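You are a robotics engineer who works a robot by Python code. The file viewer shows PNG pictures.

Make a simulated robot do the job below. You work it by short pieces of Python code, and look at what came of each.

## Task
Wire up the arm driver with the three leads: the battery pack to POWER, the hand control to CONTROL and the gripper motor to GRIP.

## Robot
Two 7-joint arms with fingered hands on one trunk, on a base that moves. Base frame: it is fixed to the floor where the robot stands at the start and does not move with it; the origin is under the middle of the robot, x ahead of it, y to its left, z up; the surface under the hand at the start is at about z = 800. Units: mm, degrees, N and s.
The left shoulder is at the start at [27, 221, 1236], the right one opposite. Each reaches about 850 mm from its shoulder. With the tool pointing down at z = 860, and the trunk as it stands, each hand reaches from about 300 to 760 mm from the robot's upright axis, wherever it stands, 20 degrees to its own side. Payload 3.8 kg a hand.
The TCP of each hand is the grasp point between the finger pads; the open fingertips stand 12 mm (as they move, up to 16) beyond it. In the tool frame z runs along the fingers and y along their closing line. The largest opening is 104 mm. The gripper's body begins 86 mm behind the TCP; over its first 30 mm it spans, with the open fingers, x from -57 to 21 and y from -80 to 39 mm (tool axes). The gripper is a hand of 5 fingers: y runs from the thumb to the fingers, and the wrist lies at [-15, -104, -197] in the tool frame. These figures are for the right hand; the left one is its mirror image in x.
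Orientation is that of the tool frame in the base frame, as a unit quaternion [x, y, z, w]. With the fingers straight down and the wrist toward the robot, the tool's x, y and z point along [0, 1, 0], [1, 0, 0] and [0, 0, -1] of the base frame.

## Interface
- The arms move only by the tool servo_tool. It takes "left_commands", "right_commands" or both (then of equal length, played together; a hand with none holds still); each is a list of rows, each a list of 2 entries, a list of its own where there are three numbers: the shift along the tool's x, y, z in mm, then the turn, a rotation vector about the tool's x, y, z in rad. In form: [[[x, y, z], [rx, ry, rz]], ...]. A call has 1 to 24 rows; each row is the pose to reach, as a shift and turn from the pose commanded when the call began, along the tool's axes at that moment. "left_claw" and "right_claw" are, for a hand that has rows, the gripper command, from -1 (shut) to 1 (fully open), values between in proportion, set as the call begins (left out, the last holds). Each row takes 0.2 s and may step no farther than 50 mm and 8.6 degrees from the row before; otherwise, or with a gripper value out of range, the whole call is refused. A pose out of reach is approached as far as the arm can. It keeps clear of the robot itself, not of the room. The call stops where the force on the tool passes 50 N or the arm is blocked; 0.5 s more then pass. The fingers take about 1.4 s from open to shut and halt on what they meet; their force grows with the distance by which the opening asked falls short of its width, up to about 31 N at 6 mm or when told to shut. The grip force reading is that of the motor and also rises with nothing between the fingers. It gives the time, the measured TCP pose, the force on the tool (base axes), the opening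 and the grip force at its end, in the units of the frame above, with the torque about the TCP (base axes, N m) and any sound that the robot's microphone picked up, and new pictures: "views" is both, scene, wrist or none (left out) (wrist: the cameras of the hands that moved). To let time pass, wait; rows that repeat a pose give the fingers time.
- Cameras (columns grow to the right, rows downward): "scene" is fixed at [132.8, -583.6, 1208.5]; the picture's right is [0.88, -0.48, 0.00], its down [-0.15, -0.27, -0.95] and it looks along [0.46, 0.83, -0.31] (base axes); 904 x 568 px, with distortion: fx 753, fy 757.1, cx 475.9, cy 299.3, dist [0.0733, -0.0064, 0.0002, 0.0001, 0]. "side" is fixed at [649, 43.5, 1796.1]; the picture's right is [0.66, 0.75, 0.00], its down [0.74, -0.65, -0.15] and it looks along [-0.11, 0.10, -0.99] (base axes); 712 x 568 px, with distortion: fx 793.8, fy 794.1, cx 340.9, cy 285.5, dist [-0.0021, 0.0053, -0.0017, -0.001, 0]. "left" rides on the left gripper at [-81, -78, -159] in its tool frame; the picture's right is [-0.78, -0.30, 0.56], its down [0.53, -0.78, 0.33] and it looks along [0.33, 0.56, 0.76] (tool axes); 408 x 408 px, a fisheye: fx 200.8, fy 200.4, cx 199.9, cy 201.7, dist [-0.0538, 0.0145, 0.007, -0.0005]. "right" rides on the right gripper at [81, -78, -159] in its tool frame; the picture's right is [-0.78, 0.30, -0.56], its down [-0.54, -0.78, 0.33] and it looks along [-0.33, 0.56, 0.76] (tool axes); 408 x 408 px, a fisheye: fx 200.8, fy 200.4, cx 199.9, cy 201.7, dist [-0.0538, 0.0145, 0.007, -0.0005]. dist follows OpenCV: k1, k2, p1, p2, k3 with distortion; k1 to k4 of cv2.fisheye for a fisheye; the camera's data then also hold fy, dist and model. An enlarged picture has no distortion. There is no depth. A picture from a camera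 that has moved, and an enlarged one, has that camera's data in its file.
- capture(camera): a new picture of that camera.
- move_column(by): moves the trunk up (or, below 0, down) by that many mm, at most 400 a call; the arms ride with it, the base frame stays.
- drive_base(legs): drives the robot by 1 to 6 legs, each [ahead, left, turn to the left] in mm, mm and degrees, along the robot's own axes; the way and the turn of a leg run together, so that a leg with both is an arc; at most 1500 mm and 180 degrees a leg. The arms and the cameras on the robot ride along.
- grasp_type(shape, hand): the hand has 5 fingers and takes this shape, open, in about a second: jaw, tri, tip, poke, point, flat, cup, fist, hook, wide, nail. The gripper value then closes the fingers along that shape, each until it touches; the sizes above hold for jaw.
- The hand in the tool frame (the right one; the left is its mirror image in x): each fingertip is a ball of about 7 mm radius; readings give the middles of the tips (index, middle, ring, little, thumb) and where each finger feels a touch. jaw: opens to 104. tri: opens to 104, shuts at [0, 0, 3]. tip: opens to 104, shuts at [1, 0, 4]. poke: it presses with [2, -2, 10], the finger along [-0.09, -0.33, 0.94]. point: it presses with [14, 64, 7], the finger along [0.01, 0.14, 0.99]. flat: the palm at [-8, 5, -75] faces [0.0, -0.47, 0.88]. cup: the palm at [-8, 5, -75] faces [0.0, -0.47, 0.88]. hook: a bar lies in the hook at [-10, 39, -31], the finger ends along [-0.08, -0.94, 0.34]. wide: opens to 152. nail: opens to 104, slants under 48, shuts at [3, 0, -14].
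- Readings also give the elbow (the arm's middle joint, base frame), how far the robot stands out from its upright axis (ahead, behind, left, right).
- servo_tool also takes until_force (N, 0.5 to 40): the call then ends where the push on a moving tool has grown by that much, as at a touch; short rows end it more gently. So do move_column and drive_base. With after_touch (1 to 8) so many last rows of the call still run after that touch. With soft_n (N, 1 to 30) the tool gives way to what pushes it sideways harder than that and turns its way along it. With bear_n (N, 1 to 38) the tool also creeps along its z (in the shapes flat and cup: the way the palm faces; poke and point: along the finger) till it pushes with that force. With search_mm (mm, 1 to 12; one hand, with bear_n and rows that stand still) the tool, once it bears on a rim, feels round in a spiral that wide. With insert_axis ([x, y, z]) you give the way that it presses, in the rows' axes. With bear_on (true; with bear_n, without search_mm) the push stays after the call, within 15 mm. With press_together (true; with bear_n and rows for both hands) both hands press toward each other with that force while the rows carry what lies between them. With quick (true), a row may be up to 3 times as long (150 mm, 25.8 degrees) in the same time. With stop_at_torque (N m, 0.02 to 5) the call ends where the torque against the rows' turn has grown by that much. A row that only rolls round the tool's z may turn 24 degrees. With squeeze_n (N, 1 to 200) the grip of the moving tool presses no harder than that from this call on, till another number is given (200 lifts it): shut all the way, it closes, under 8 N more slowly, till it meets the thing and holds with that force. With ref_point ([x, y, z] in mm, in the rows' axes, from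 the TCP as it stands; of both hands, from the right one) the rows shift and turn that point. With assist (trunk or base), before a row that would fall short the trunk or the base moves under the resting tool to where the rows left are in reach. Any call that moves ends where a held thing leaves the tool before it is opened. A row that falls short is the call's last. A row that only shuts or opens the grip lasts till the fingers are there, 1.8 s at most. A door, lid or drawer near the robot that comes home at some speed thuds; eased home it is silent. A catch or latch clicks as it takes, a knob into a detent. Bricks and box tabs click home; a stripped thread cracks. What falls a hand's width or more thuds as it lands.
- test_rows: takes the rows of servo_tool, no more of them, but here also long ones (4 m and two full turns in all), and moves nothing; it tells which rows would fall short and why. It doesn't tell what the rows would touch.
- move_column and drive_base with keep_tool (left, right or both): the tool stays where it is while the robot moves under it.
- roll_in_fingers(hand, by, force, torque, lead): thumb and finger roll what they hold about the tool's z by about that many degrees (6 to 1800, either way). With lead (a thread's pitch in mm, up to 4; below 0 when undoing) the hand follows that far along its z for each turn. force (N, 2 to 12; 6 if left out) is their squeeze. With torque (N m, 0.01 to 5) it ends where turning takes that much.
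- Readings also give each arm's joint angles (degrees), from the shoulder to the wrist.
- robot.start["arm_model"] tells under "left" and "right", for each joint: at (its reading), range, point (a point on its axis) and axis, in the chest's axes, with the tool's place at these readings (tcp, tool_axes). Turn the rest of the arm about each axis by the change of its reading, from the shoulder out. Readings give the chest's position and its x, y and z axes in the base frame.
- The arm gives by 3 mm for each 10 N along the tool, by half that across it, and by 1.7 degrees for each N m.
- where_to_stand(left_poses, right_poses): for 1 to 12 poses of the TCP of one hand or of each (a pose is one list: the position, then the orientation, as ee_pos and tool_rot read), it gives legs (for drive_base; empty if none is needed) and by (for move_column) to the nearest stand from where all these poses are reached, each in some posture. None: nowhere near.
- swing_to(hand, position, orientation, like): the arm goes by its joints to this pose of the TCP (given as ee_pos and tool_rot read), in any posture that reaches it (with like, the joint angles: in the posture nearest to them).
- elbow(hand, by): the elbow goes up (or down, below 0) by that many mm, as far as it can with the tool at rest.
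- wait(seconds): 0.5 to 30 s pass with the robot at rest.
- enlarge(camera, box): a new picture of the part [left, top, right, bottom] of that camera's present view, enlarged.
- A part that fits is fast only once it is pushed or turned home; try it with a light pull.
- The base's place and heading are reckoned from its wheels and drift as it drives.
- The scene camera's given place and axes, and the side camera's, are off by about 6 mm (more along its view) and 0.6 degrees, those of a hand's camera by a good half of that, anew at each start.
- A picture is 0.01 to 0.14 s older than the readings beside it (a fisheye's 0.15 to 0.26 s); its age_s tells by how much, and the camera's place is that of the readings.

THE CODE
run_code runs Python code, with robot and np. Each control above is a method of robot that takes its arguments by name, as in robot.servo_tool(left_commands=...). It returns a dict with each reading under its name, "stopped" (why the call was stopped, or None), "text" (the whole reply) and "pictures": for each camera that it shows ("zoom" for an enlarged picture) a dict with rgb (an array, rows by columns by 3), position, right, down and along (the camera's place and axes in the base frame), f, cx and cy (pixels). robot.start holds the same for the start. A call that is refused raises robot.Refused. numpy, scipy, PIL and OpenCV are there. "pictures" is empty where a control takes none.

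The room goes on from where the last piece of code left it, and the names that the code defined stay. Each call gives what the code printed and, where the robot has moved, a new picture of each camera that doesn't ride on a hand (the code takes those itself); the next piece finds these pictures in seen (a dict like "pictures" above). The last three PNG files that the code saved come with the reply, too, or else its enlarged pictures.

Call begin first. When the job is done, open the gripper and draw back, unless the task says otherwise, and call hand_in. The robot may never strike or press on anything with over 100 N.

Request:
begin()

```text
The code runs in /workdir/runs/start0.
time: 0.0
left_ee_pos: [513.0, 295.6, 1114.7]
left_tool_rot: [0.707, 0.707, 0.001, -0.001]
left_wrist_force: [0.3, 0.4, 0.7]
left_torque: [0.01, 0.0, 0.01]
left_opening: 103.4
left_grasp_force: 0.0
left_shape: jaw
left_fingertips: [[-5.4, 57.7, 3.8], [10.4, 58.2, 4.1], [28.6, 60.3, 0.4], [43.0, 56.9, -19.0], [-0.3, -59.0, 2.2]]
left_joint angles: [44.6, 45.1, -12.6, 111.2, 45.8, -100.2, 24.0]
left_elbow: [185.4, 422.9, 1093.3]
right_ee_pos: [418.4, -103.3, 1098.0]
right_tool_rot: [0.708, 0.707, 0.0, 0.0]
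right_wrist_force: [0.3, 0.4, 0.3]
right_torque: [-0.03, 0.03, 0.05]
right_opening: 103.3
right_grasp_force: 0.0
right_shape: jaw
right_fingertips: [[5.6, 57.8, 3.5], [-11.3, 59.1, 4.6], [-26.9, 59.4, 0.4], [-43.0, 57.2, -19.0], [0.1, -58.9, 1.9]]
right_joint angles: [98.8, 52.3, -83.9, 131.5, 63.1, -88.4, 78.6]
right_elbow: [230.2, -434.8, 1258.4]
trunk travel left (down, up): [-309.0, 147.0]
robot x, y, heading: [1.9, -3.8, -0.1]
stands out: [590.0, 316.0, 502.0, 492.0]
chest position: [-12.3, -0.5, 1238.2]
chest axes: [[0.9983, 0.0, -0.0586], [0.0, 1.0, 0.0], [0.0586, 0.0, 0.9983]]
at 0 s; pictures: scene, side
```

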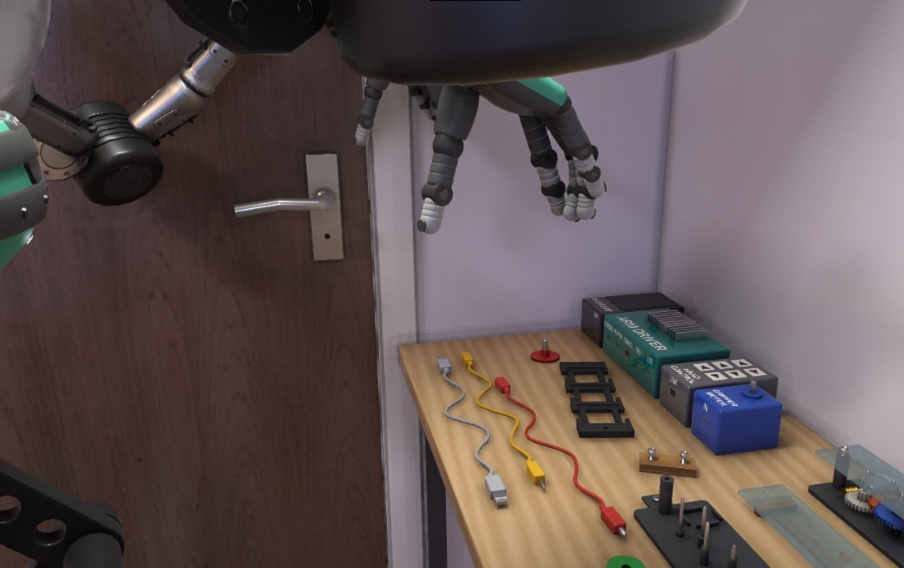

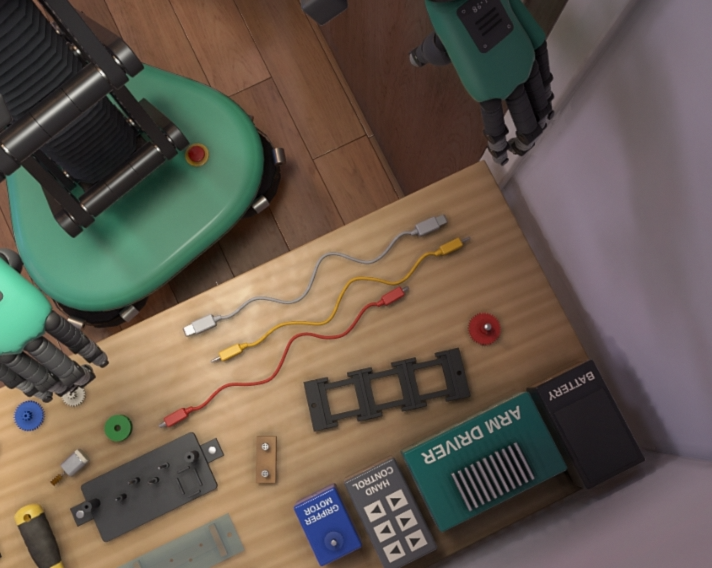

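```python
import numpy as np
from PIL import Image
print(robot.start.keys())
print(robot.start['arm_model'])
for k,v in robot.start['pictures'].items():
    print(k,{a:b for a,b in v.items() if a!='rgb'})
r=robot.enlarge(camera='scene',box=[570,280,800,460])
Image.fromarray(r['pictures']['zoom']['rgb']).save('a.png')
print({a:b for a,b in r['pictures']['zoom'].items() if a!='rgb'}, r['pictures']['zoom']['rgb'].shape)
r=robot.enlarge(camera='side',box=[150,290,290,440])
Image.fromarray(r['pictures']['zoom']['rgb']).save('b.png')
r=robot.enlarge(camera='side',box=[360,190,490,320])
Image.fromarray(r['pictures']['zoom']['rgb']).save('c.png')
```

```text
dict_keys(['stopped', 'text', 'time', 'left_ee_pos', 'left_tool_rot', 'left_wrist_force', 'left_torque', 'left_opening', 'left_grasp_force', 'left_shape', 'left_fingertips', 'left_joint angles', 'left_elbow', 'right_ee_pos', 'right_tool_rot', 'right_wrist_force', 'right_torque', 'right_opening', 'right_grasp_force', 'right_shape', 'right_fingertips', 'right_joint angles', 'right_elbow', 'trunk travel left (down, up)', 'robot x, y, heading', 'stands out', 'chest position', 'chest axes', 'pictures', 'arm_model'])
{'left': {'at': [44.56, 45.11, -12.59, 111.19, 45.8, -100.22, 23.96], 'range': [[-66.0, 170.0], [-23.0, 147.0], [-147.0, 147.0], [2.0, 144.0], [-164.0, 164.0], [-115.0, 115.0], [-172.0, 172.0]], 'point': [[39.7, 152.0, 0.3], [39.7, 221.1, 0.3], [83.1, 283.1, -43.8], [208.1, 423.4, -129.6], [290.2, 399.4, -62.0], [417.4, 310.3, 98.1], [453.1, 310.3, 56.2]], 'axis': [[0.0, -1.0, 0.0], [0.7124, 0.0, 0.7018], [-0.4953, -0.7084, 0.5028], [0.33, -0.6888, -0.6455], [-0.5703, 0.3994, -0.7178], [-0.3093, -0.9139, -0.2628], [-0.6477, 0.0001, 0.7619]], 'slides': [False, False, False, False, False, False, False], 'tcp': [533.3,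 295.3, -92.6], 'tool_axes': [[-0.0001, 1.0, -0.0001], [0.9983, 0.0001, 0.0587], [0.0587, -0.0001, -0.9983]]}, 'right': {'at': [98.77, 52.3, -83.89, 131.53, 63.07, -88.44, 78.62], 'range': [[-66.0, 170.0], [-23.0, 147.0], [-147.0, 147.0], [2.0, 144.0], [-164.0, 164.0], [-115.0, 115.0], [-172.0, 172.0]], 'point': [[39.7, -152.1, 0.2], [39.7, -221.1, 0.2], [92.7, -290.5, 8.4], [238.7, -434.2, 34.2], [284.8, -337.0, 51.8], [322.5, -118.5, 75.7], [358.1, -118.5, 33.7]], 'axis': [[0.0, -1.0, 0.0], [0.1526, 0.0, -0.9883], [0.6043, -0.7912, 0.0933], [-0.235, -0.0651, 0.9698], [0.1692, 0.9798, 0.1068], [0.747, -0.1982, 0.6346], [0.6473, -0.0009, -0.7622]], 'slides': [False, False, False, False, False, False, False], 'tcp': [438.3, -103.6, -115.2], 'tool_axes': [[0.0013, 1.0, -0.0001], [0.9983, -0.0013, 0.0583], [0.0583, -0.0002, -0.9983]]}}
scene {'position': array([ 132.8, -583.6, 1208.5]), 'right': array([ 0.8768, -0.4809,  0.    ]), 'down': array([-0.1508, -0.2749, -0.9496]), 'along': array([ 0.4566,  0.8326, -0.3136]), 'f': 753.0, 'cx': 475.9, 'cy': 299.3, 'fy': 757.1, 'dist': array([ 0.0733, -0.0064,  0.0002,  0.0001,  0.    ]), 'model': 'radial', 'age_s': 0.092}
right {'position': array([ 339.2,  -21.7, 1256.6]), 'right': array([ 0.2976, -0.776 ,  0.5563]), 'down': array([-0.777 , -0.5354, -0.3312]), 'along': array([ 0.5548, -0.3336, -0.7622]), 'f': 200.8, 'cx': 199.9, 'cy': 201.7, 'fy': 200.4, 'dist': array([-0.0538,  0.0145,  0.007 , -0.0005]), 'model': 'fisheye', 'age_s': 0.194}
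left {'position': array([ 436. ,  213.9, 1271.7]), 'right': array([-0.2956, -0.7766, -0.5563]), 'down': array([-0.7771,  0.5342, -0.3328]), 'along': array([ 0.5556,  0.334 , -0.7615]), 'f': 200.8, 'cx': 199.9, 'cy': 201.7, 'fy': 200.4, 'dist': array([-0.0538,  0.0145,  0.007 , -0.0005]), 'model': 'fisheye', 'age_s': 0.202}
side {'position': array([ 649. ,   43.5, 1796.1]), 'right': array([0.6586, 0.7525, 0.    ]), 'down': array([ 0.744 , -0.6511, -0.15  ]), 'along': array([-0.1129,  0.0988, -0.9887]), 'f': 793.8, 'cx': 340.9, 'cy': 285.5, 'fy': 794.1, 'dist': array([-0.0021,  0.0053, -0.0017, -0.001 ,  0.    ]), 'model': 'radial', 'age_s': 0.091}
{'position': array([ 132.8, -583.6, 1208.5]), 'right': array([ 0.8768, -0.4809,  0.    ]), 'down': array([-0.1508, -0.2749, -0.9496]), 'along': array([ 0.4566,  0.8326, -0.3136]), 'f': 2409.7, 'cx': -209.9, 'cy': 61.3, 'age_s': 0.092} (571, 904, 3)
at 0 s; pictures: a.png, b.png, c.png
```

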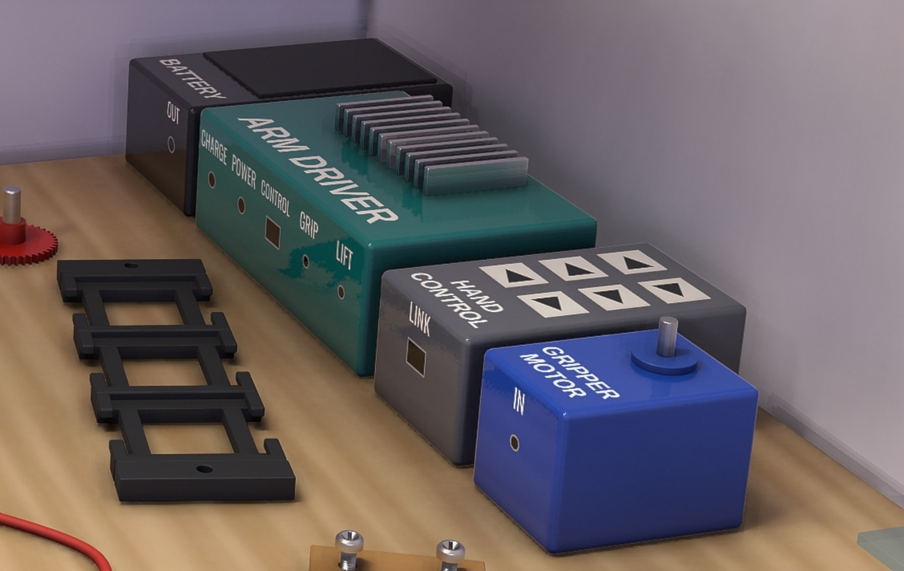

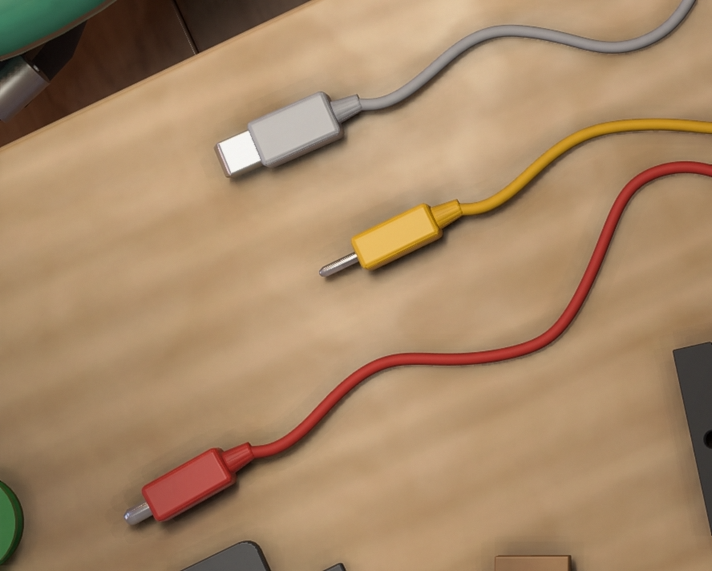

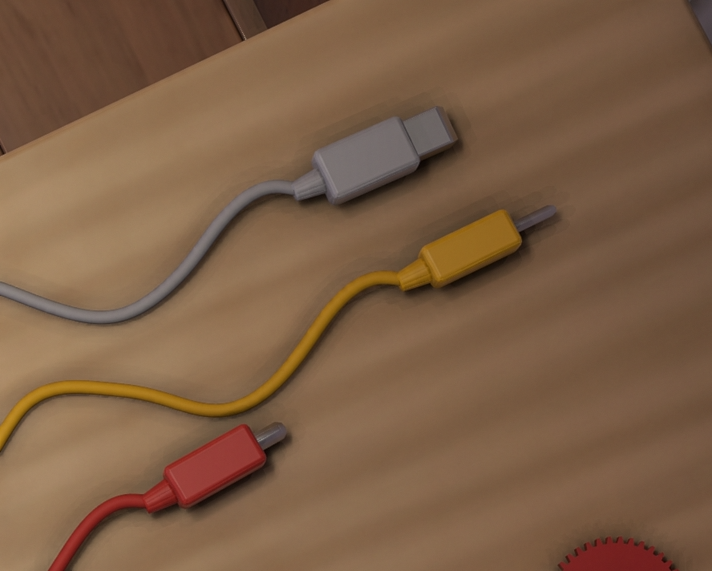

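```python
import cv2
from scipy.spatial.transform import Rotation as Rot
np.set_printoptions(precision=2,suppress=True,linewidth=160)
def ray(p,u,v):
    fy=p.get('fy',p['f'])
    K=np.array([[p['f'],0,p['cx']],[0,fy,p['cy']],[0,0,1.]])
    pt=np.array([[[u,v]]],float)
    if 'dist' in p and p.get('model')=='fisheye':
        x,y=cv2.fisheye.undistortPoints(pt,K,np.array(p['dist'],float))[0,0]
    elif 'dist' in p:
        x,y=cv2.undistortPoints(pt,K,np.array(p['dist'],float))[0,0]
    else:
        x,y=(u-p['cx'])/p['f'],(v-p['cy'])/fy
    d=x*np.array(p['right'])+y*np.array(p['down'])+np.array(p['along'])
    return np.array(p['position'],float),d/np.linalg.norm(d)
def onz(p,u,v,z):
    o,d=ray(p,u,v); return o+d*(z-o[2])/d[2]
def proj(p,X):
    X=np.atleast_2d(np.array(X,float))-p['position']
    c=np.stack([X@p['right'],X@p['down'],X@p['along']],1)
    fy=p.get('fy',p['f'])
    K=np.array([[p['f'],0,p['cx']],[0,fy,p['cy']],[0,0,1.]])
    if p.get('model')=='fisheye':
        return cv2.fisheye.projectPoints(c[None],np.zeros(3),np.zeros(3),K,np.array(p['dist'],float))[0].reshape(-1,2)
    return cv2.projectPoints(c,np.zeros(3),np.zeros(3),K,np.array(p.get('dist',np.zeros(5)),float))[0].reshape(-1,2)
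def tri(*rs):
    A=np.zeros((3,3));b=np.zeros(3)
    for o,d in rs:
        M=np.eye(3)-np.outer(d,d);A+=M;b+=M@o
    X=np.linalg.solve(A,b)
    return X,[round(float(np.linalg.norm(np.cross(X-o,d))),2) for o,d in rs]
def zoom(cam,box,name=None):
    r=robot.enlarge(camera=cam,box=[int(round(b)) for b in box]); p=r['pictures']['zoom']
    if name: Image.fromarray(p['rgb']).save(name)
    return p
S0=robot.start['pictures']['scene'];T0=robot.start['pictures']['side']
for n,a,b in [('grey near',(497,487),(203,324)),('yellow near',(536,470),(231,352)),('red near',(613,518),(177,417)),('grey far',(444,365),(427,226)),('yel far',(467,358),(451,246)),('red far',(503,384),(393,296)),('gear pin',(545,341),(489,329)),('motor shaft',(753,382),(335,543))]:
    print(n,tri(ray(S0,*a),ray(T0,*b)))
z1=zoom('scene',[575,290,725,385],'a.png')
z2=zoom('scene',[640,350,790,460],'b.png')
z3=zoom('side',[280,340,660,568],'c.png')
```

```text
grey near (array([460.76, -21.85, 800.64]), [3.38, 3.38])
yellow near (array([510.38, -17.41, 802.65]), [2.46, 2.46])
red near (array([ 527.66, -119.3 ,  802.2 ]), [2.33, 2.33])
grey far (array([551.77, 276.08, 798.95]), [2.22, 2.22])
yel far (array([591.09, 281.81, 799.13]), [1.82, 1.82])
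red far (array([590.6 , 182.68, 799.49]), [2.14, 2.14])
gear pin (array([698.72, 243.64, 817.05]), [0.34, 0.34])
motor shaft (array([760.98, -63.36, 863.84]), [0.83, 0.83])
at 0 s; pictures: a.png, b.png, c.png
```

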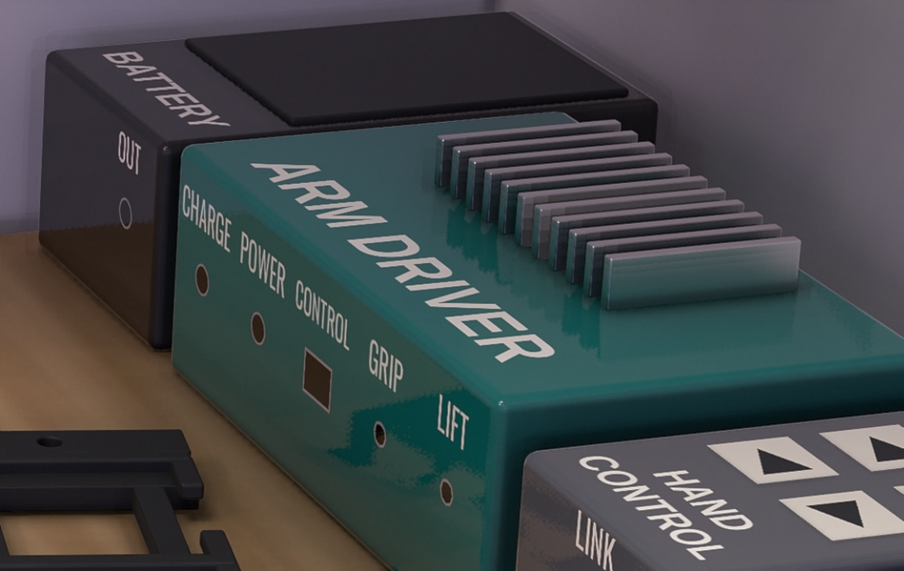

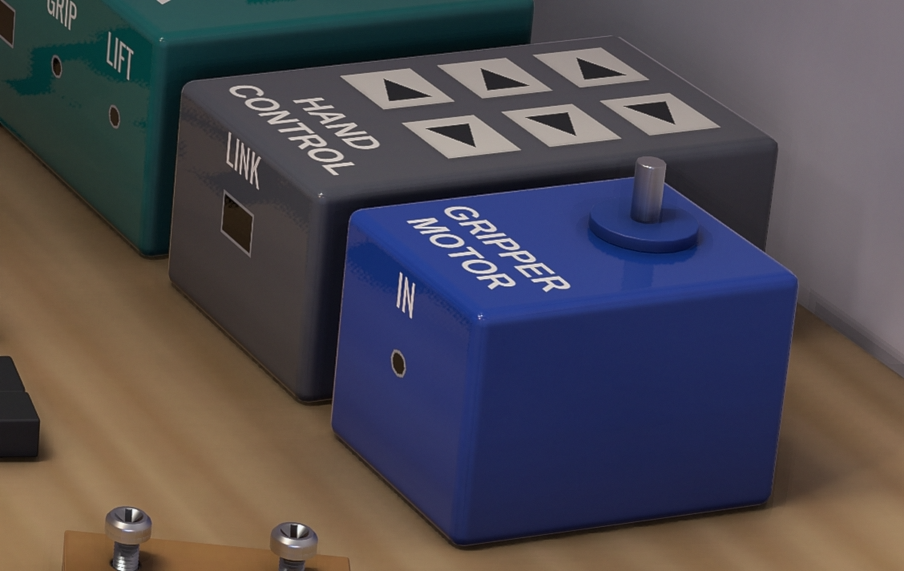

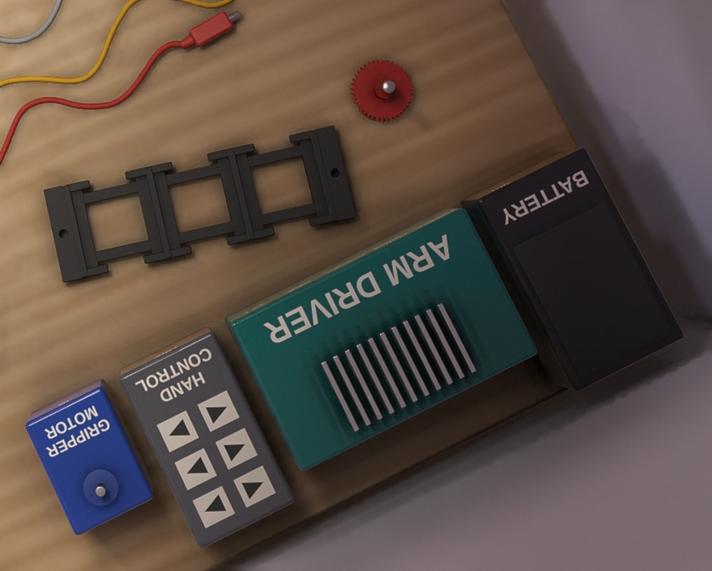

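```python
for n,zz,a,b in [('bat FL top',z1,(49,53),(586,152)),('bat back R top',z1,(657,100),(577,390)),('bat back L',z1,(513,12),(682,336)),('drv FL top',z1,(183,148),(464,210)),('drv FR top',z1,(500,403),(227,322)),
  ('hc FL',z2,(183,84),(211,334)),('hc FR',z2,(321,196),(122,376)),('hc BR',z2,(776,142),(202,546)),('mot FL',z2,(352,212),(104,388)),('mot FR',z2,(480,318),(27,424)),('mot BR',z2,(796,276),(78,533)),('shaft',z2,(651,161),(100,492))]:
    print(n,tri(ray(zz,*a),ray(z3,*b)))
for n,a in [('edge1',(200,289)),('edge2',(483,162)),('edge0',(120,327)),('wall',(590,358)),('gear',(485,329)),('chain1',(305,381)),('chain2',(314,431)),('chain3',(460,348)),('chain4',(470,397)),('wood',(266,460))]:
    print(n,onz(T0,*a,797))
```

```text
bat FL top (array([808.28, 305.32, 844.6 ]), [0.49, 0.49])
bat back R top (array([911.24, 197.23, 847.4 ]), [0.31, 0.31])
bat back L (array([930.65, 269.98, 846.71]), [0.13, 0.13])
drv FL top (array([783.5 , 220.12, 849.51]), [0.15, 0.15])
drv FR top (array([737.24,  60.08, 852.12]), [1.46, 1.46])
hc FL (array([735.91,  48.47, 845.39]), [0.34, 0.34])
hc FR (array([719.51, -11.49, 845.  ]), [1.76, 1.76])
hc BR (array([827.83, -41.18, 846.05]), [1.15, 1.15])
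mot FL (array([716.97, -24.17, 846.94]), [1.09, 1.09])
mot FR (array([702.11, -74.68, 847.57]), [1.49, 1.49])
mot BR (array([771.84, -93.42, 848.5 ]), [1.55, 1.55])
shaft (array([759.9 , -64.74, 865.6 ]), [0.75, 0.75])
edge1 [420.34   5.52 797.  ]
edge2 [534.53 389.92 797.  ]
edge0 [ 391.24 -101.47  797.  ]
wall [810.67 318.24 797.  ]
gear [696.68 243.72 797.  ]
chain1 [596.25  30.02 797.  ]
chain2 [650.22  -1.83 797.  ]
chain3 [693.56 203.76 797.  ]
chain4 [746.91 171.9  797.  ]
wood [637.88 -69.39 797.  ]
at 0 s; pictures: none, as the robot has not moved
```

```python
def hold(hand,claw,n=1,**kw):
    return robot.servo_tool(**{hand+'_commands':[[[0,0,0],[0,0,0]]]*n,hand+'_claw':claw},**kw)
ims=[]
for sh in ['nail','tri','tip']:
    r=robot.grasp_type(shape=sh,hand='right')
    print(sh,r['right_opening'],r['right_fingertips'])
    for c in [-0.5,-0.78]:
        r=hold('right',c)
        print(sh,c,r['right_opening'],r['right_fingertips'])
    p=zoom('scene',[380,60,660,260]); ims.append(p['rgb'])
    print(p['rgb'].shape)
Image.fromarray(np.concatenate(ims,0)).save('a.png')
a=robot.capture(camera='right')['pictures']['right'];b=robot.capture(camera='left')['pictures']['left']
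Image.fromarray(np.concatenate([b['rgb'],a['rgb']],1)).resize((1632,816),Image.LANCZOS).save('b.png')
print(r['text'])
```

```text
nail 103.4 [[1.1, 57.8, 3.3], [-9.1, -2.9, -43.2], [-24.9, -8.1, -50.0], [-35.8, -10.3, -55.0], [0.1, -58.9, 1.9]]
nail -0.5 26.0 [[3.2, 20.3, -14.9], [-8.4, -3.8, -46.7], [-24.8, -7.7, -54.9], [-36.0, -8.1, -62.2], [1.6, -21.1, -14.8]]
nail -0.78 10.0 [[3.1, 9.5, -15.1], [-9.2, -4.3, -47.7], [-25.3, -6.6, -55.7], [-36.0, -8.1, -62.2], [3.1, -11.8, -15.5]]
(571, 904, 3)
tri 94.4 [[8.5, 57.3, 2.7], [-8.5, 53.9, 4.0], [-25.2, -6.7, -55.3], [-36.0, -8.1, -62.2], [1.6, -57.5, 2.4]]
tri -0.5 23.5 [[7.8, 16.3, 3.3], [-9.2, 16.4, 2.5], [-25.4, -6.7, -55.6], [-36.9, -8.3, -63.2], [0.9, -13.9, 0.2]]
tri -0.78 9.1 [[9.0, 12.0, 3.8], [-8.6, 11.8, 3.4], [-25.4, -6.7, -55.6], [-37.6, -7.7, -61.7], [-0.2, -10.9, 3.6]]
(571, 904, 3)
tip 99.3 [[1.3, 58.8, 2.7], [-8.6, -5.2, -44.0], [-25.7, -6.8, -54.8], [-37.6, -7.7, -61.7], [0.1, -58.3, 2.1]]
tip -0.5 23.3 [[-0.1, 18.8, 4.4], [-8.8, -4.1, -47.0], [-25.7, -6.8, -54.8], [-36.3, -8.9, -61.3], [0.0, -19.0, 3.5]]
tip -0.78 9.6 [[2.3, 7.2, 2.3], [-8.8, -4.5, -49.1], [-25.4, -7.5, -56.3], [-37.0, -7.5, -62.4], [0.4, -7.1, 0.8]]
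(571, 904, 3)
time: 12.2
left_ee_pos: [512.9, 295.6, 1114.7]
left_tool_rot: [0.707, 0.707, 0.001, -0.001]
left_wrist_force: [-0.2, 0.0, 0.1]
left_mean force: [-0.08, 0.11, -0.02]
left_torque: [0.0, -0.01, 0.05]
left_opening: 103.4
left_grasp_force: 0.0
left_shape: jaw
left_fingertips: [[-5.4, 57.7, 3.8], [10.4, 58.2, 4.1], [28.6, 60.3, 0.4], [43.0, 56.9, -19.0], [-0.3, -59.0, 2.2]]
left_joint angles: [44.6, 45.1, -12.6, 111.2, 45.8, -100.2, 24.0]
left_elbow: [185.4, 422.9, 1093.3]
right_ee_pos: [418.4, -103.3, 1098.0]
right_tool_rot: [0.708, 0.707, 0.0, 0.0]
right_wrist_force: [0.0, -0.2, -0.9]
right_mean force: [0.02, 0.15, 0.08]
right_torque: [0.01, 0.0, -0.04]
right_opening: 9.6
right_grasp_force: 0.0
right_shape: tip
right_fingertips: [[2.3, 7.2, 2.3], [-8.8, -4.5, -49.1], [-25.4, -7.5, -56.3], [-37.0, -7.5, -62.4], [0.4, -7.1, 0.8]]
right_joint angles: [98.8, 52.3, -83.9, 131.5, 63.1, -88.4, 78.6]
right_elbow: [231.4, -434.6, 1257.7]
right joints allow a turn about the tool's z of: [130.0, -230.0]
trunk travel left (down, up): [-309.0, 147.0]
robot x, y, heading: [1.9, -3.8, -0.1]
stands out: [590.0, 316.0, 502.0, 492.0]
chest position: [-12.3, -0.5, 1238.2]
chest axes: [[0.9983, 0.0, -0.0586], [0.0, 1.0, 0.0], [0.0586, 0.0, 0.9983]]
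at 12 s; pictures: scene, side, a.png, b.png
```

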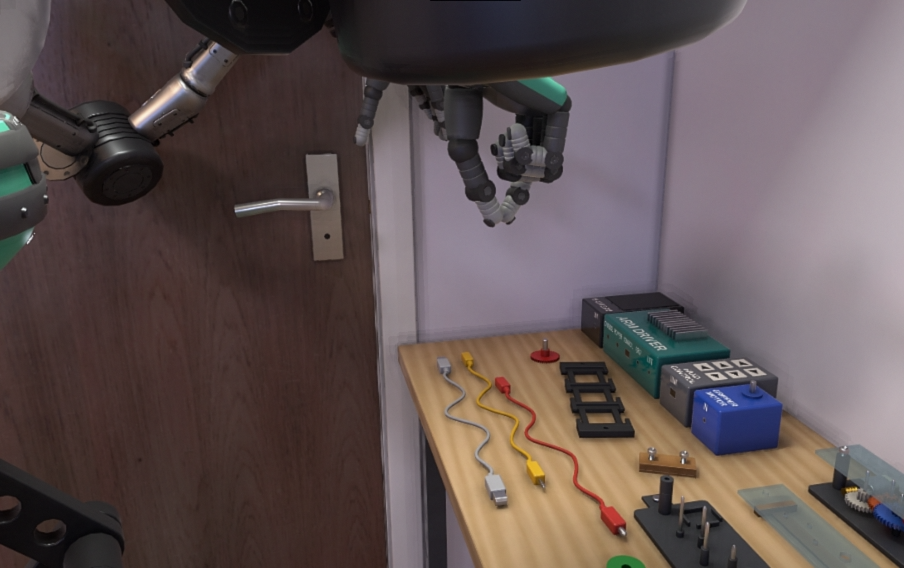

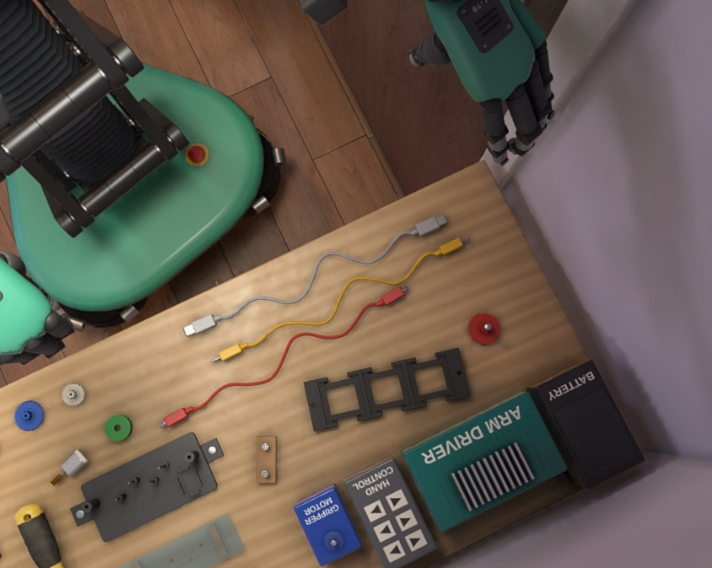

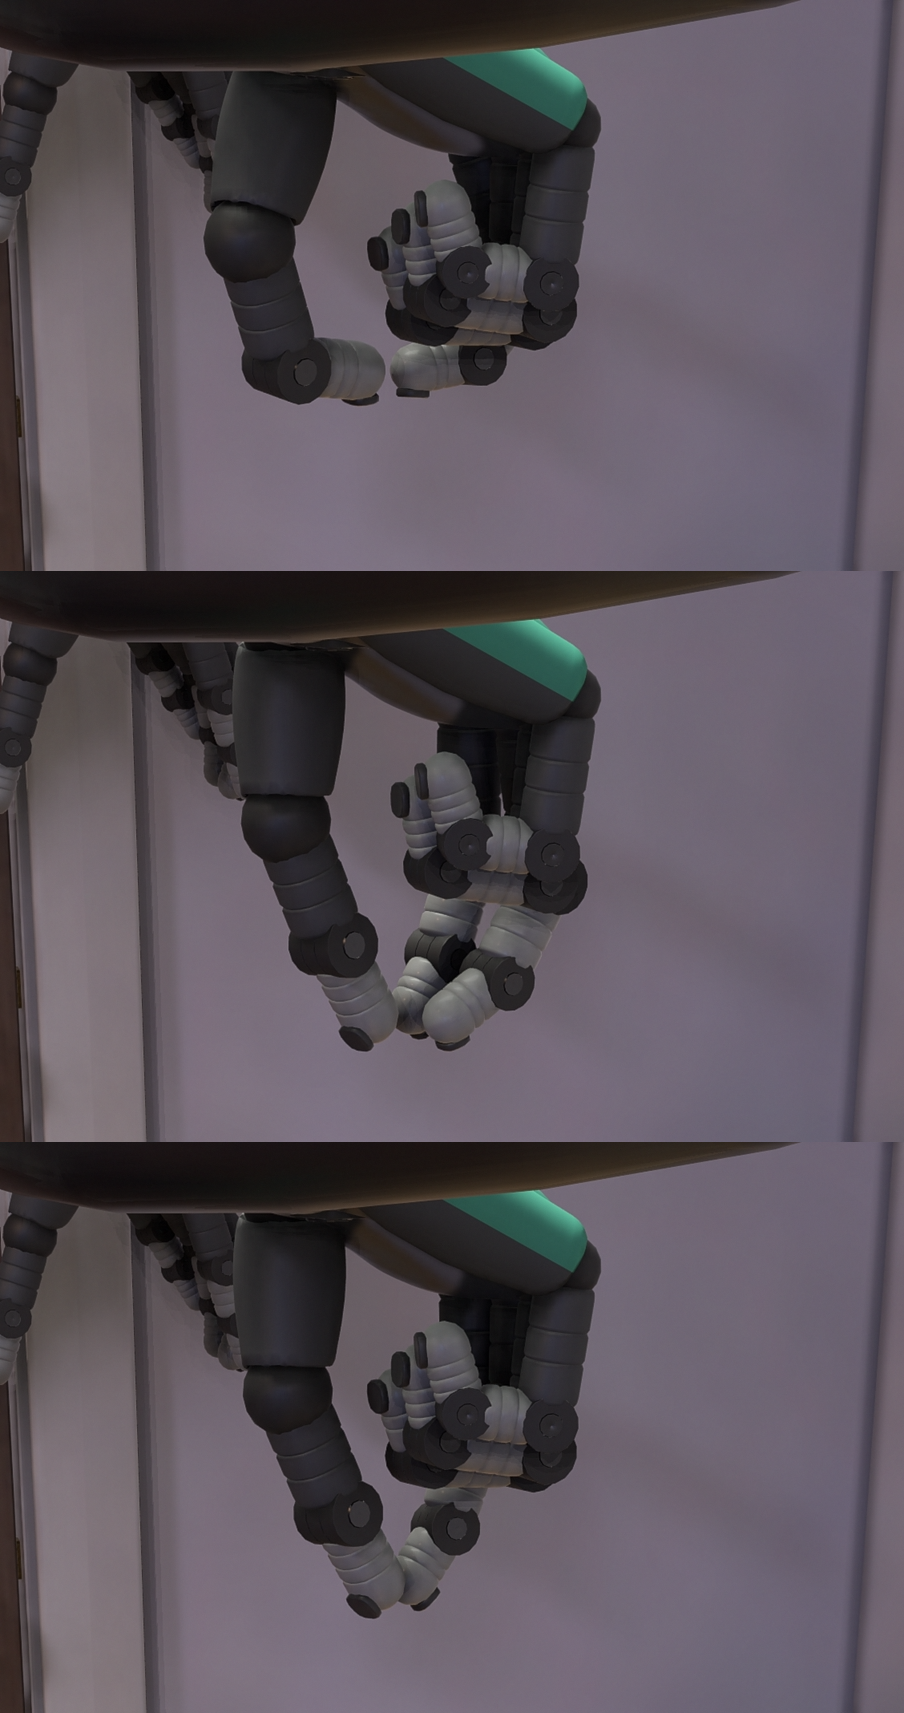

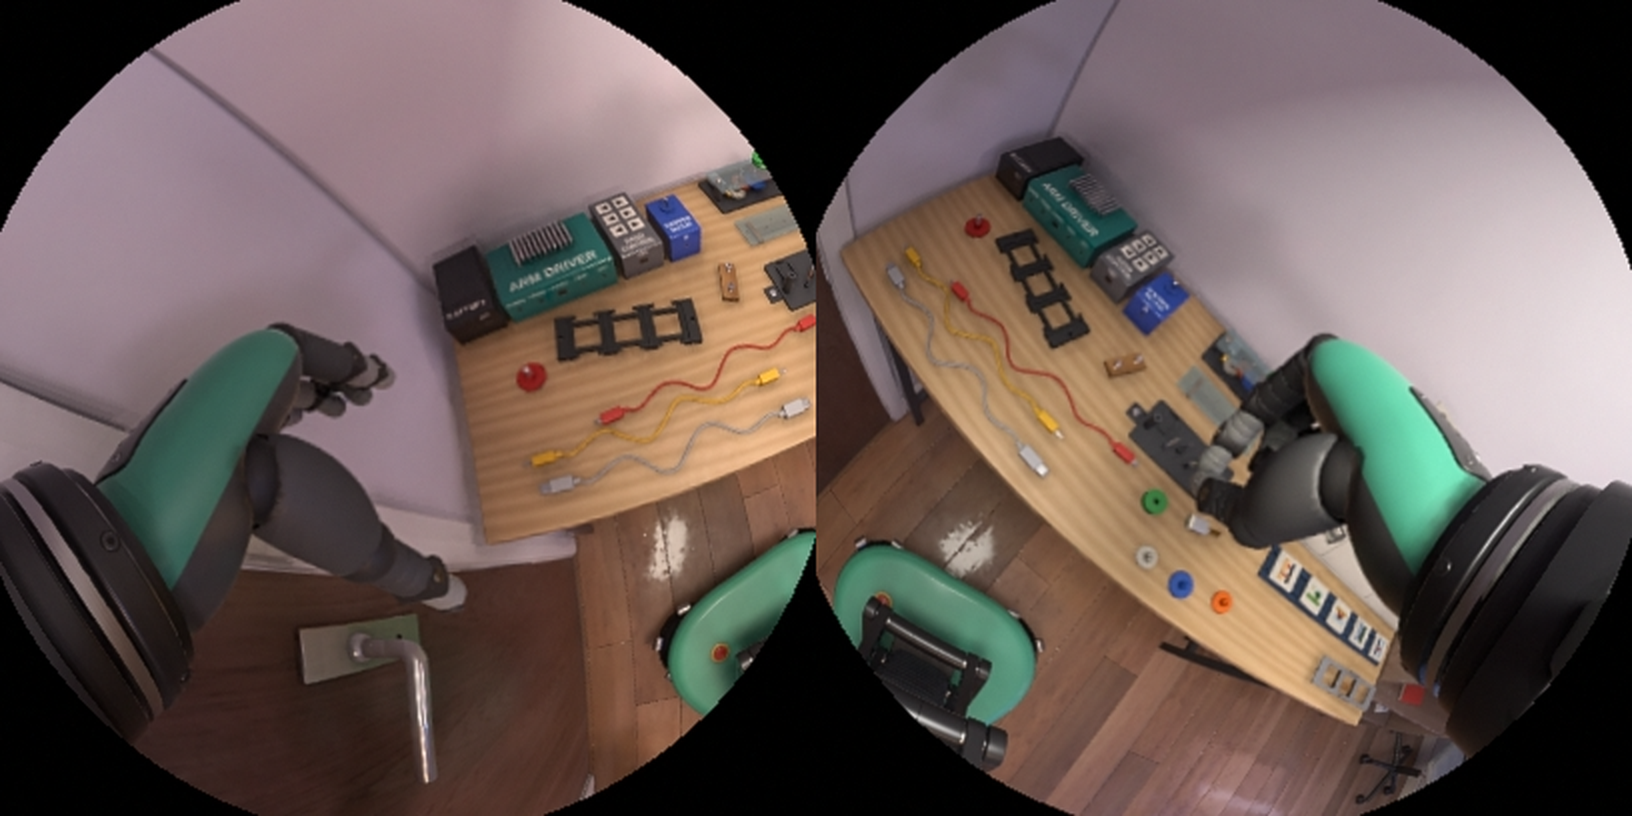

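```python
th=np.radians(-15.9)
RB=Rot.from_euler('z',th).as_matrix()   # bench -> base
def toB(X): return np.array(X,float)@RB
def frB(X): return np.array(X,float)@RB.T
L0=b;R0=a
z4=zoom('scene',[465,445,575,515],'a.png')
z5=zoom('scene',[570,485,680,555],'b.png')
z6=zoom('scene',[420,340,530,410],'c.png')
L0=robot.capture(camera='left')['pictures']['left'];R0=robot.capture(camera='right')['pictures']['right']
for n,s,l in [('handle tip',(236,211),(428/2,780/2)),('plate top L',(307,155),(304/2,683/2)),('table corner',(399,345),(485/2,543/2))]:
    X,e=tri(ray(S0,*s),ray(L0,*l));print(n,X,toB(X),e)
# sockets on face plane u=U
def onu(p,a,b,U):
    o,d=ray(p,a,b);o=toB(o);d=toB(d);return o+d*(U-o[0])/d[0]
for X in [[808.28,305.32,844.6],[783.5,220.12,849.5],[737.24,60.08,852],[735.91,48.47,845],[719.51,-11.49,845],[716.97,-24.17,847],[702.11,-74.68,847.6],[930.65,269.98,846.71]]: print(toB(X))
for n,zz,a in [('OUT',z1,(125,213)),('CHARGE',z1,(202,280)),('POWER',z1,(258,328)),('CONTROL',z1,(317,380)),('GRIP',z1,(380,434)),('LIFT',z1,(446,491)),('LINK',z2,(237,223)),('IN',z2,(398,363))]:
    print(n,onu(zz,*a,692))
```

```text
handle tip [ 320.72  413.46 1012.66] [ 195.18  485.51 1012.66] [6.39, 6.39]
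plate top L [ 429.28  446.2  1071.72] [ 290.61  546.73 1071.72] [4.5, 4.5]
table corner [530.98 381.67 794.82] [406.1  512.54 794.82] [1.24, 1.24]
[693.71 515.07 844.6 ]
[693.22 426.35 849.5 ]
[692.57 259.76 852.  ]
[694.48 248.22 845.  ]
[695.13 186.07 845.  ]
[696.16 173.18 847.  ]
[695.71 120.53 847.6 ]
[821.08 514.61 846.71]
OUT [692.   456.44 822.38]
CHARGE [692.   407.53 823.23]
POWER [692.   374.42 823.97]
CONTROL [692.   341.49 824.38]
GRIP [692.   308.47 825.13]
LIFT [692.   275.95 825.78]
LINK [692.   212.2  826.81]
IN [692.   140.06 828.06]
at 12 s; pictures: a.png, b.png, c.png
```

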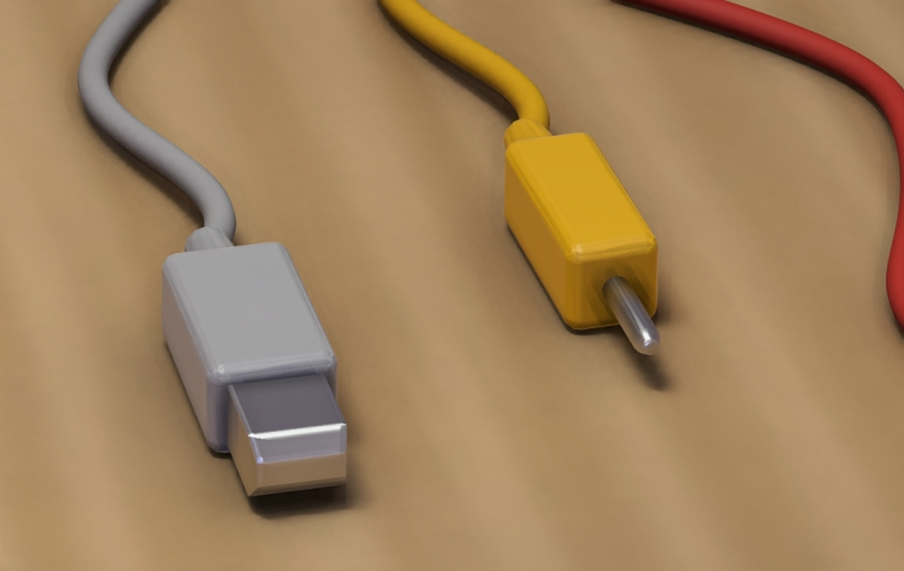

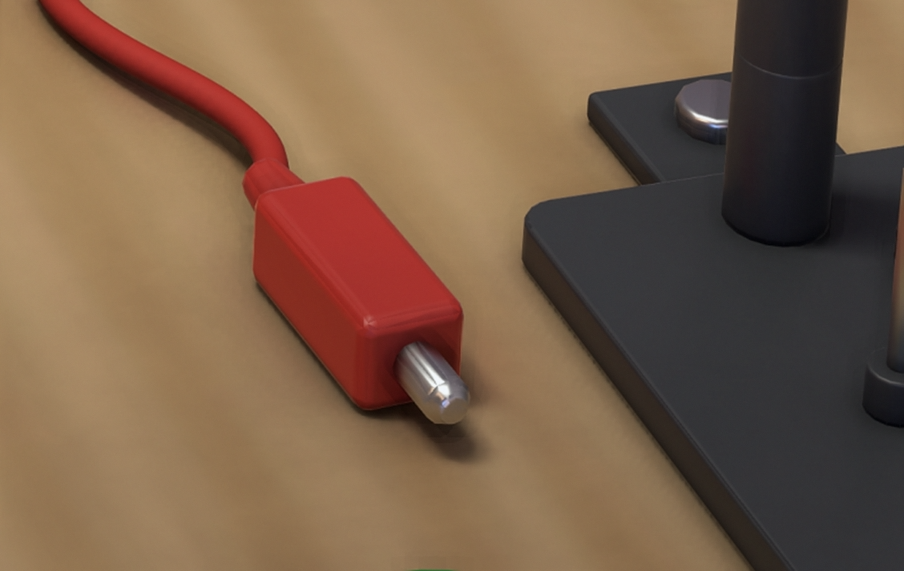

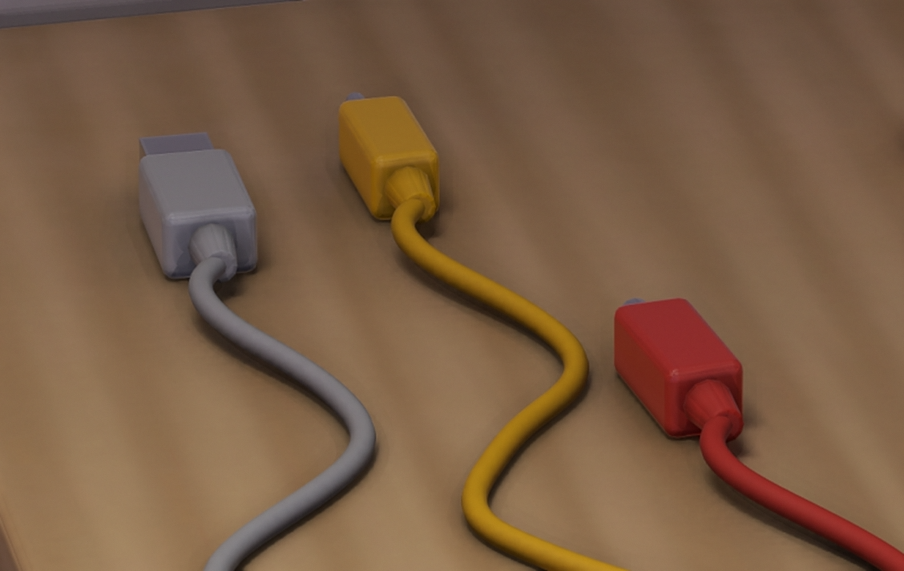

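```python
from scipy.optimize import least_squares
AM=robot.start['arm_model']
def fk(h,q,Cp=np.zeros(3),CR=np.eye(3)):
    m=AM[h];R=np.eye(3);t=np.zeros(3);pts=[]
    for i in range(7):
        ax=np.array(m['axis'][i]);p=np.array(m['point'][i])
        pts.append(R@p+t)
        Ri=Rot.from_rotvec(ax/np.linalg.norm(ax)*np.radians(q[i]-m['at'][i])).as_matrix()
        t=R@(p-Ri@p)+t;R=R@Ri
    P=R@np.array(m['tcp'])+t;T=R@np.array(m['tool_axes']).T
    return CR@P+Cp,CR@T,np.array(pts)@CR.T+Cp
def chest(u,v,hd,z=1238.,pitch=3.36,fw=-14):
    # bench coords, heading relative to bench
    Rz=Rot.from_euler('z',hd,degrees=True).as_matrix()
    return np.array([u,v,z])+Rz@[fw,0,0],Rz@Rot.from_euler('y',pitch,degrees=True).as_matrix()
def ik(h,P,R,C,q0,w=0.0):
    lo,hi=np.array(AM[h]['range']).T
    def f(q):
        p,r,_=fk(h,q,*C)
        return np.r_[p-P,200*Rot.from_matrix(R.T@r).as_rotvec(),0.01*(q-q0)]
    s=least_squares(f,np.clip(q0,lo+3.1,hi-3.1),bounds=(lo+3,hi-3),max_nfev=60)
    return s.x,np.linalg.norm(s.fun[:6])
def plugR(h,yaw,tilt=0,roll=0):
    # bench-frame tool orientation; plug tip direction = yaw (deg from +u), little finger toward the tip
    if h=='right': R=np.array([[-1,0,0],[0,1,0],[0,0,-1.]]).T
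    else: R=np.array([[1,0,0],[0,-1,0],[0,0,-1.]]).T
    return Rot.from_euler('z',yaw,degrees=True).as_matrix()@Rot.from_euler('x',roll,degrees=True).as_matrix()@Rot.from_euler('y',-tilt,degrees=True).as_matrix()@R
print(plugR('right',0,20))
for h in ['left','right']:
    s=robot.start
    P,T,pts=fk(h,s[h+'_joint angles'],np.array(s['chest position']),np.array(s['chest axes']).T)
    print(P,s[h+'_ee_pos']);print(toB(pts)); print((pts[5]-P)@T,(pts[6]-P)@T)
rng=np.random.default_rng(0)
import time
t0=time.time()
for base in [(150,100,0),(180,120,20),(170,130,40),(220,100,30)]:
  for z in [1238,1130]:
    C=chest(*base,z=z)
    print(base,z)
    for n,P,R in [('OUT',[675,462,825],plugR('right',0,20)),('IN',[675,147,825],plugR('right',0,20)),('greyR',[450,105,803],plugR('right',-90,20)),('redR',[540,30,803],plugR('right',-90,20))]:
        q,e=ik('right',np.array(P),R,C,np.array([60,40,-30,90,40,-60,30.]))
        print('  ',n,round(e,1),q.round(),fk('right',q,*C)[2][3].round())
print(time.time()-t0)
```

```text
[[-0.94  0.    0.34]
 [ 0.    1.    0.  ]
 [-0.34  0.   -0.94]]
[ 514.81  294.6  1114.86] [513.0, 295.6, 1114.7]
[[ -15.2   153.2  1236.17]
 [ -34.13  219.65 1236.17]
 [ -11.89  290.44 1189.63]
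 [  64.94  458.18 1096.71]
 [ 154.1   458.6  1159.44]
 [ 309.54  410.18 1311.91]
 [ 341.51  419.27 1268.02]]
[  14.99 -104.51 -197.19] [  14.99  -71.33 -153.26]
[ 418.64 -104.04 1097.64] [418.4, -103.3, 1098.0]
[[  68.1  -139.27 1236.07]
 [  87.01 -205.63 1236.07]
 [ 157.37 -257.75 1241.18]
 [ 338.36 -355.61 1258.45]
 [ 357.03 -249.25 1273.34]
 [ 334.82  -28.4  1295.  ]
 [ 366.63  -19.32 1250.98]]
[ -15.07 -104.46 -197.33] [ -15.02  -71.37 -153.33]
(150, 100, 0) 1238
   OUT 76.3 [ 63. -20. -90.  40.  64. -23. -34.] [ 405.    7. 1104.]
   IN 0.0 [ 47.  18. -61.  77.  61. -50. -55.] [ 385. -185. 1041.]
   greyR 0.0 [  25.   14.  -79.  110.  -17. -108.   65.] [ 288. -165.  968.]
   redR 0.0 [ 31.  26. -71. 109.  -7. -96.  61.] [ 313. -222.  997.]
(150, 100, 0) 1130
   OUT 56.6 [ 76. -20. -90.  45.  72. -32. -29.] [ 428.    7. 1049.]
   IN 0.0 [ 55.  21. -58.  88.  62. -62. -46.] [ 406. -201.  964.]
   greyR 0.0 [   6.   -0.  -60.  122.  -42. -112.   33.] [206. -95. 837.]
   redR 0.0 [  42.   27.  -68.  121.    4. -111.   58.] [ 354. -227.  920.]
(180, 120, 20) 1238
   OUT 0.0 [ 56.  -9. -63.  44.  41. -42. -29.] [ 477.   68. 1075.]
   IN 0.0 [ 38.  53. -61. 105.  55. -40. -30.] [ 470. -242. 1083.]
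   greyR 0.0 [   2.   25.  -62.  124.  -32. -112.   67.] [ 320. -168.  959.]
   redR 0.0 [  16.   47.  -62.  127.   -7. -103.   76.] [ 404. -243. 1026.]
(180, 120, 20) 1130
   OUT 0.0 [ 63.  -3. -63.  60.  43. -56. -21.] [508.  49. 995.]
   IN 0.0 [ 41.  56. -50. 116.  61. -54. -28.] [ 477. -253.  998.]
   greyR 0.0 [  92.   20. -119.  138.   57. -112.  135.] [ 571.  -52. 1108.]
   redR 2.0 [  68.   55.  -98.  141.   27. -112.   97.] [ 516. -230. 1042.]
(170, 130, 40) 1238
   OUT 0.0 [ 50.  25. -62.  76.  36. -47.  -8.] [ 556.   37. 1056.]
   IN 0.0 [ 27.  85. -62. 118.  39. -21.   3.] [ 543. -223. 1194.]
   greyR 0.0 [  70.   37. -127.  133.   36. -112.  145.] [ 602.   -2. 1123.]
   redR 0.0 [   6.   70.  -61.  137.    2. -102.  103.] [ 518. -213. 1112.]
(170, 130, 40) 1130
   OUT 0.0 [ 56.  28. -58.  87.  41. -61.  -7.] [578.  33. 979.]
   IN 0.0 [ 36.  97. -58. 130.  62. -27.  -8.] [ 525. -243. 1147.]
   greyR 26.5 [  94.   28. -127.  141.   68. -112.  153.] [ 613.   61. 1113.]
   redR 47.8 [  84.   67. -119.  141.   41. -112.  116.] [ 601. -133. 1090.]
(220, 100, 30) 1238
   OUT 0.0 [ 54.   5. -68.  64.  33. -47.  -9.] [ 554.   38. 1057.]
   IN 0.0 [ 31.  66. -62. 119.  38. -36.  -5.] [ 549. -262. 1118.]
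   greyR 0.0 [ -14.   17.  -55.  125.  -47. -112.   67.] [ 326. -168.  958.]
   redR 0.0 [   9.   50.  -64.  133.  -10. -111.   88.] [ 485. -240. 1029.]
(220, 100, 30) 1130
   OUT 0.0 [ 61.   9. -64.  76.  38. -61.  -7.] [582.  32. 982.]
   IN 0.0 [ 36.  73. -51. 130.  53. -47.  -8.] [ 553. -278. 1048.]
   greyR 0.0 [  93.   13. -120.  139.   69. -112.  154.] [ 625.   31. 1113.]
   redR 27.3 [  92.   41. -124.  141.   52. -112.  130.] [ 644. -111. 1106.]
2.9160923957824707
at 12 s; pictures: none, as the robot has not moved
```

```python
red=[(190,410),(205,403),(220,388),(232,384),(258,383),(272,377),(283,358),(290,342),(302,334),(322,337),(338,337),(351,328),(361,312),(372,304),(381,303)]
yel=[(245,347),(256,343),(270,330),(288,323),(312,324),(326,321),(337,303),(346,286),(358,279),(385,282),(398,283),(411,272),(421,258),(432,253),(438,253)]
gry=[(220,318),(231,315),(247,302),(262,297),(288,301),(301,298),(312,280),(320,260),(334,254),(358,261),(372,262),(386,251),(397,237),(412,233)]
for c in (red,yel,gry):
    P=np.array([toB(onz(T0,*p,800)) for p in c]);print(np.linalg.norm(np.diff(P,axis=0),axis=1).sum(),P[0],P[-1])
for n,p in [('redR',(177,417)),('redL',(393,296)),('yelR',(231,352)),('yelL',(451,246)),('gryR',(203,324)),('gryL',(427,226)),('gear',(485,329)),('c1',(305,381)),('c2',(314,431)),('c3',(460,348)),('c4',(470,397)),('wood',(266,460)),('post',(190,458)),('platecorner',(193,434)),('tab',(213,450)),('green',(118,428))]:
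    print(n,toB(onz(T0,*p,808)))
poses=[('OUT',[680,462,825],0),('IN',[675,147,825],0),('greyR',[450,105,803],-90),('redR',[540,30,803],-90),('gryL',[455,415,803],90),('redL',[518,337,803],90)]
def best(h,P,R,C,seeds):
    out=[]
    lo,hi=np.array(AM[h]['range']).T
    for s in seeds:
        q,e=ik(h,np.array(P,float),R,C,np.array(s,float))
        out.append((round(e,0),-np.min(np.minimum(q-lo,hi-q)),q))
    out.sort(key=lambda t:t[:2]);return out[0]
seeds=[[60,40,-30,90,40,-60,30],[60,40,-80,100,30,-80,80],[50,10,-60,50,80,-50,-100]]
for base,z in [((160,120,22),1238),((140,140,25),1238),((170,150,15),1238),((170,150,15),1300),((130,130,30),1200)]:
    C=chest(*base,z=z);print(base,z,'Lshoulder',fk('left',AM['left']['at'],*C)[2][1].round())
    for n,P,yaw in poses:
        e,m,q=best('right',P,plugR('right',yaw,15),C,seeds)
        print('  ',n,e,round(-m),q.round(),fk('right',q,*C)[2][3].round())
```

```text
298.3262016357199 [536.89  48.36 800.  ] [517.51 320.51 800.  ]
298.4779818586074 [494.76 142.11 800.  ] [490.66 414.27 800.  ]
300.2799098426012 [447.96 128.64 800.  ] [453.03 395.69 800.  ]
redR [538.47  31.88 808.  ]
redL [516.73 337.19 808.  ]
yelR [493.94 124.44 808.  ]
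yelL [490.6  431.64 808.  ]
gryR [447.11 107.1  808.  ]
gryL [454.3  415.55 808.  ]
gear [603.36 423.   808.  ]
c1 [565.73 192.52 808.  ]
c2 [625.69 176.85 808.  ]
c3 [611.22 384.14 808.  ]
c4 [670.59 368.29 808.  ]
wood [632.26 109.25 808.  ]
post [590.52  26.48 808.  ]
platecorner [565.69  41.37 808.  ]
tab [593.73  55.71 808.  ]
green [519.85 -38.8  808.  ]
(160, 120, 22) 1238 Lshoulder [ 101.  335. 1236.]
   OUT 0.0 13 [ 64. -10. -69.  31.  63. -39. -39.] [ 471.   91. 1106.]
   IN 0.0 44 [ 26.  45. -39. 100.  61. -52. -44.] [ 436. -216. 1042.]
   greyR 0.0 16 [-13.  19. -46. 127. -39. -99.  58.] [ 238. -167.  959.]
   redR 0.0 16 [ 47.  58. -92. 128.   9. -95.  98.] [ 468. -243. 1104.]
   gryL 0.0 16 [  57.   -7.  -74.   48.   90.  -79. -117.] [ 460.   74. 1073.]
   redL 0.0 32 [  65.    9.  -88.   59.  108.  -76. -122.] [ 513.    7. 1098.]
(140, 140, 25) 1238 Lshoulder [  70.  351. 1236.]
   OUT 0.0 23 [ 64.   0. -71.  41.  65. -40. -35.] [ 480.   83. 1099.]
   IN 0.0 45 [ 19.  48. -30.  99.  64. -52. -49.] [ 418. -201. 1043.]
   greyR 0.0 14 [ -11.   28.  -45.  130.  -31. -101.   64.] [ 268. -177.  972.]
   redR 0.0 15 [ 46.  65. -92. 129.  10. -91.  99.] [ 455. -236. 1126.]
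   gryL 0.0 26 [  63.    3.  -85.   56.  103.  -74. -116.] [ 480.   72. 1089.]
   redL 0.0 34 [  58.   16.  -75.   63.   98.  -81. -121.] [ 497.    7. 1076.]
(170, 150, 15) 1238 Lshoulder [ 138.  370. 1236.]
   OUT 0.0 11 [ 63. -12. -71.  34.  63. -40. -40.] [ 466.   93. 1101.]
   IN 0.0 46 [ 32.  43. -46.  98.  65. -52. -48.] [ 421. -204. 1046.]
   greyR 0.0 15 [-19.  17. -43. 129. -43. -91.  50.] [ 182. -142.  964.]
   redR 0.0 16 [ 48.  57. -94. 128.   8. -92.  93.] [ 435. -245. 1104.]
   gryL 0.0 13 [  54.  -10.  -73.   52.   85.  -83. -117.] [ 448.   75. 1061.]
   redL 0.0 27 [  54.    4.  -71.   60.   88.  -87. -122.] [ 476.   12. 1059.]
(170, 150, 15) 1300 Lshoulder [ 138.  370. 1298.]
   OUT 10.0 3 [ 63. -20. -89.  15.  92. -28. -57.] [ 439.  125. 1164.]
   IN 0.0 56 [ 28.  39. -47.  88.  64. -46. -55.] [ 411. -186. 1087.]
   greyR 0.0 25 [ -9.  25. -52. 118. -35. -90.  66.] [ 238. -168. 1027.]
   redR 0.0 26 [ 44.  52. -96. 118.   3. -86.  96.] [ 432. -229. 1142.]
   gryL 0.0 5 [  50.  -18.  -71.   33.   82.  -79. -129.] [ 419.  107. 1121.]
   redL 0.0 21 [  51.   -2.  -71.   45.   85.  -83. -132.] [ 456.   40. 1110.]
(130, 130, 30) 1200 Lshoulder [  42.  334. 1198.]
   OUT 0.0 33 [ 66.  10. -72.  51.  63. -43. -27.] [ 504.   64. 1074.]
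   IN 0.0 39 [ 15.  54. -23. 105.  66. -54. -43.] [ 433. -215. 1027.]
   greyR 0.0 8 [ -15.   24.  -37.  136.  -34. -105.   58.] [ 258. -169.  930.]
   redR 0.0 8 [ 49.  72. -89. 136.  15. -94. 100.] [ 470. -239. 1115.]
   gryL 0.0 33 [  64.   10.  -79.   64.  101.  -76. -110.] [ 496.   61. 1058.]
   redL 0.0 35 [  62.   24.  -76.   71.  103.  -80. -116.] [ 518.   -6. 1060.]
at 12 s; pictures: none, as the robot has not moved
```

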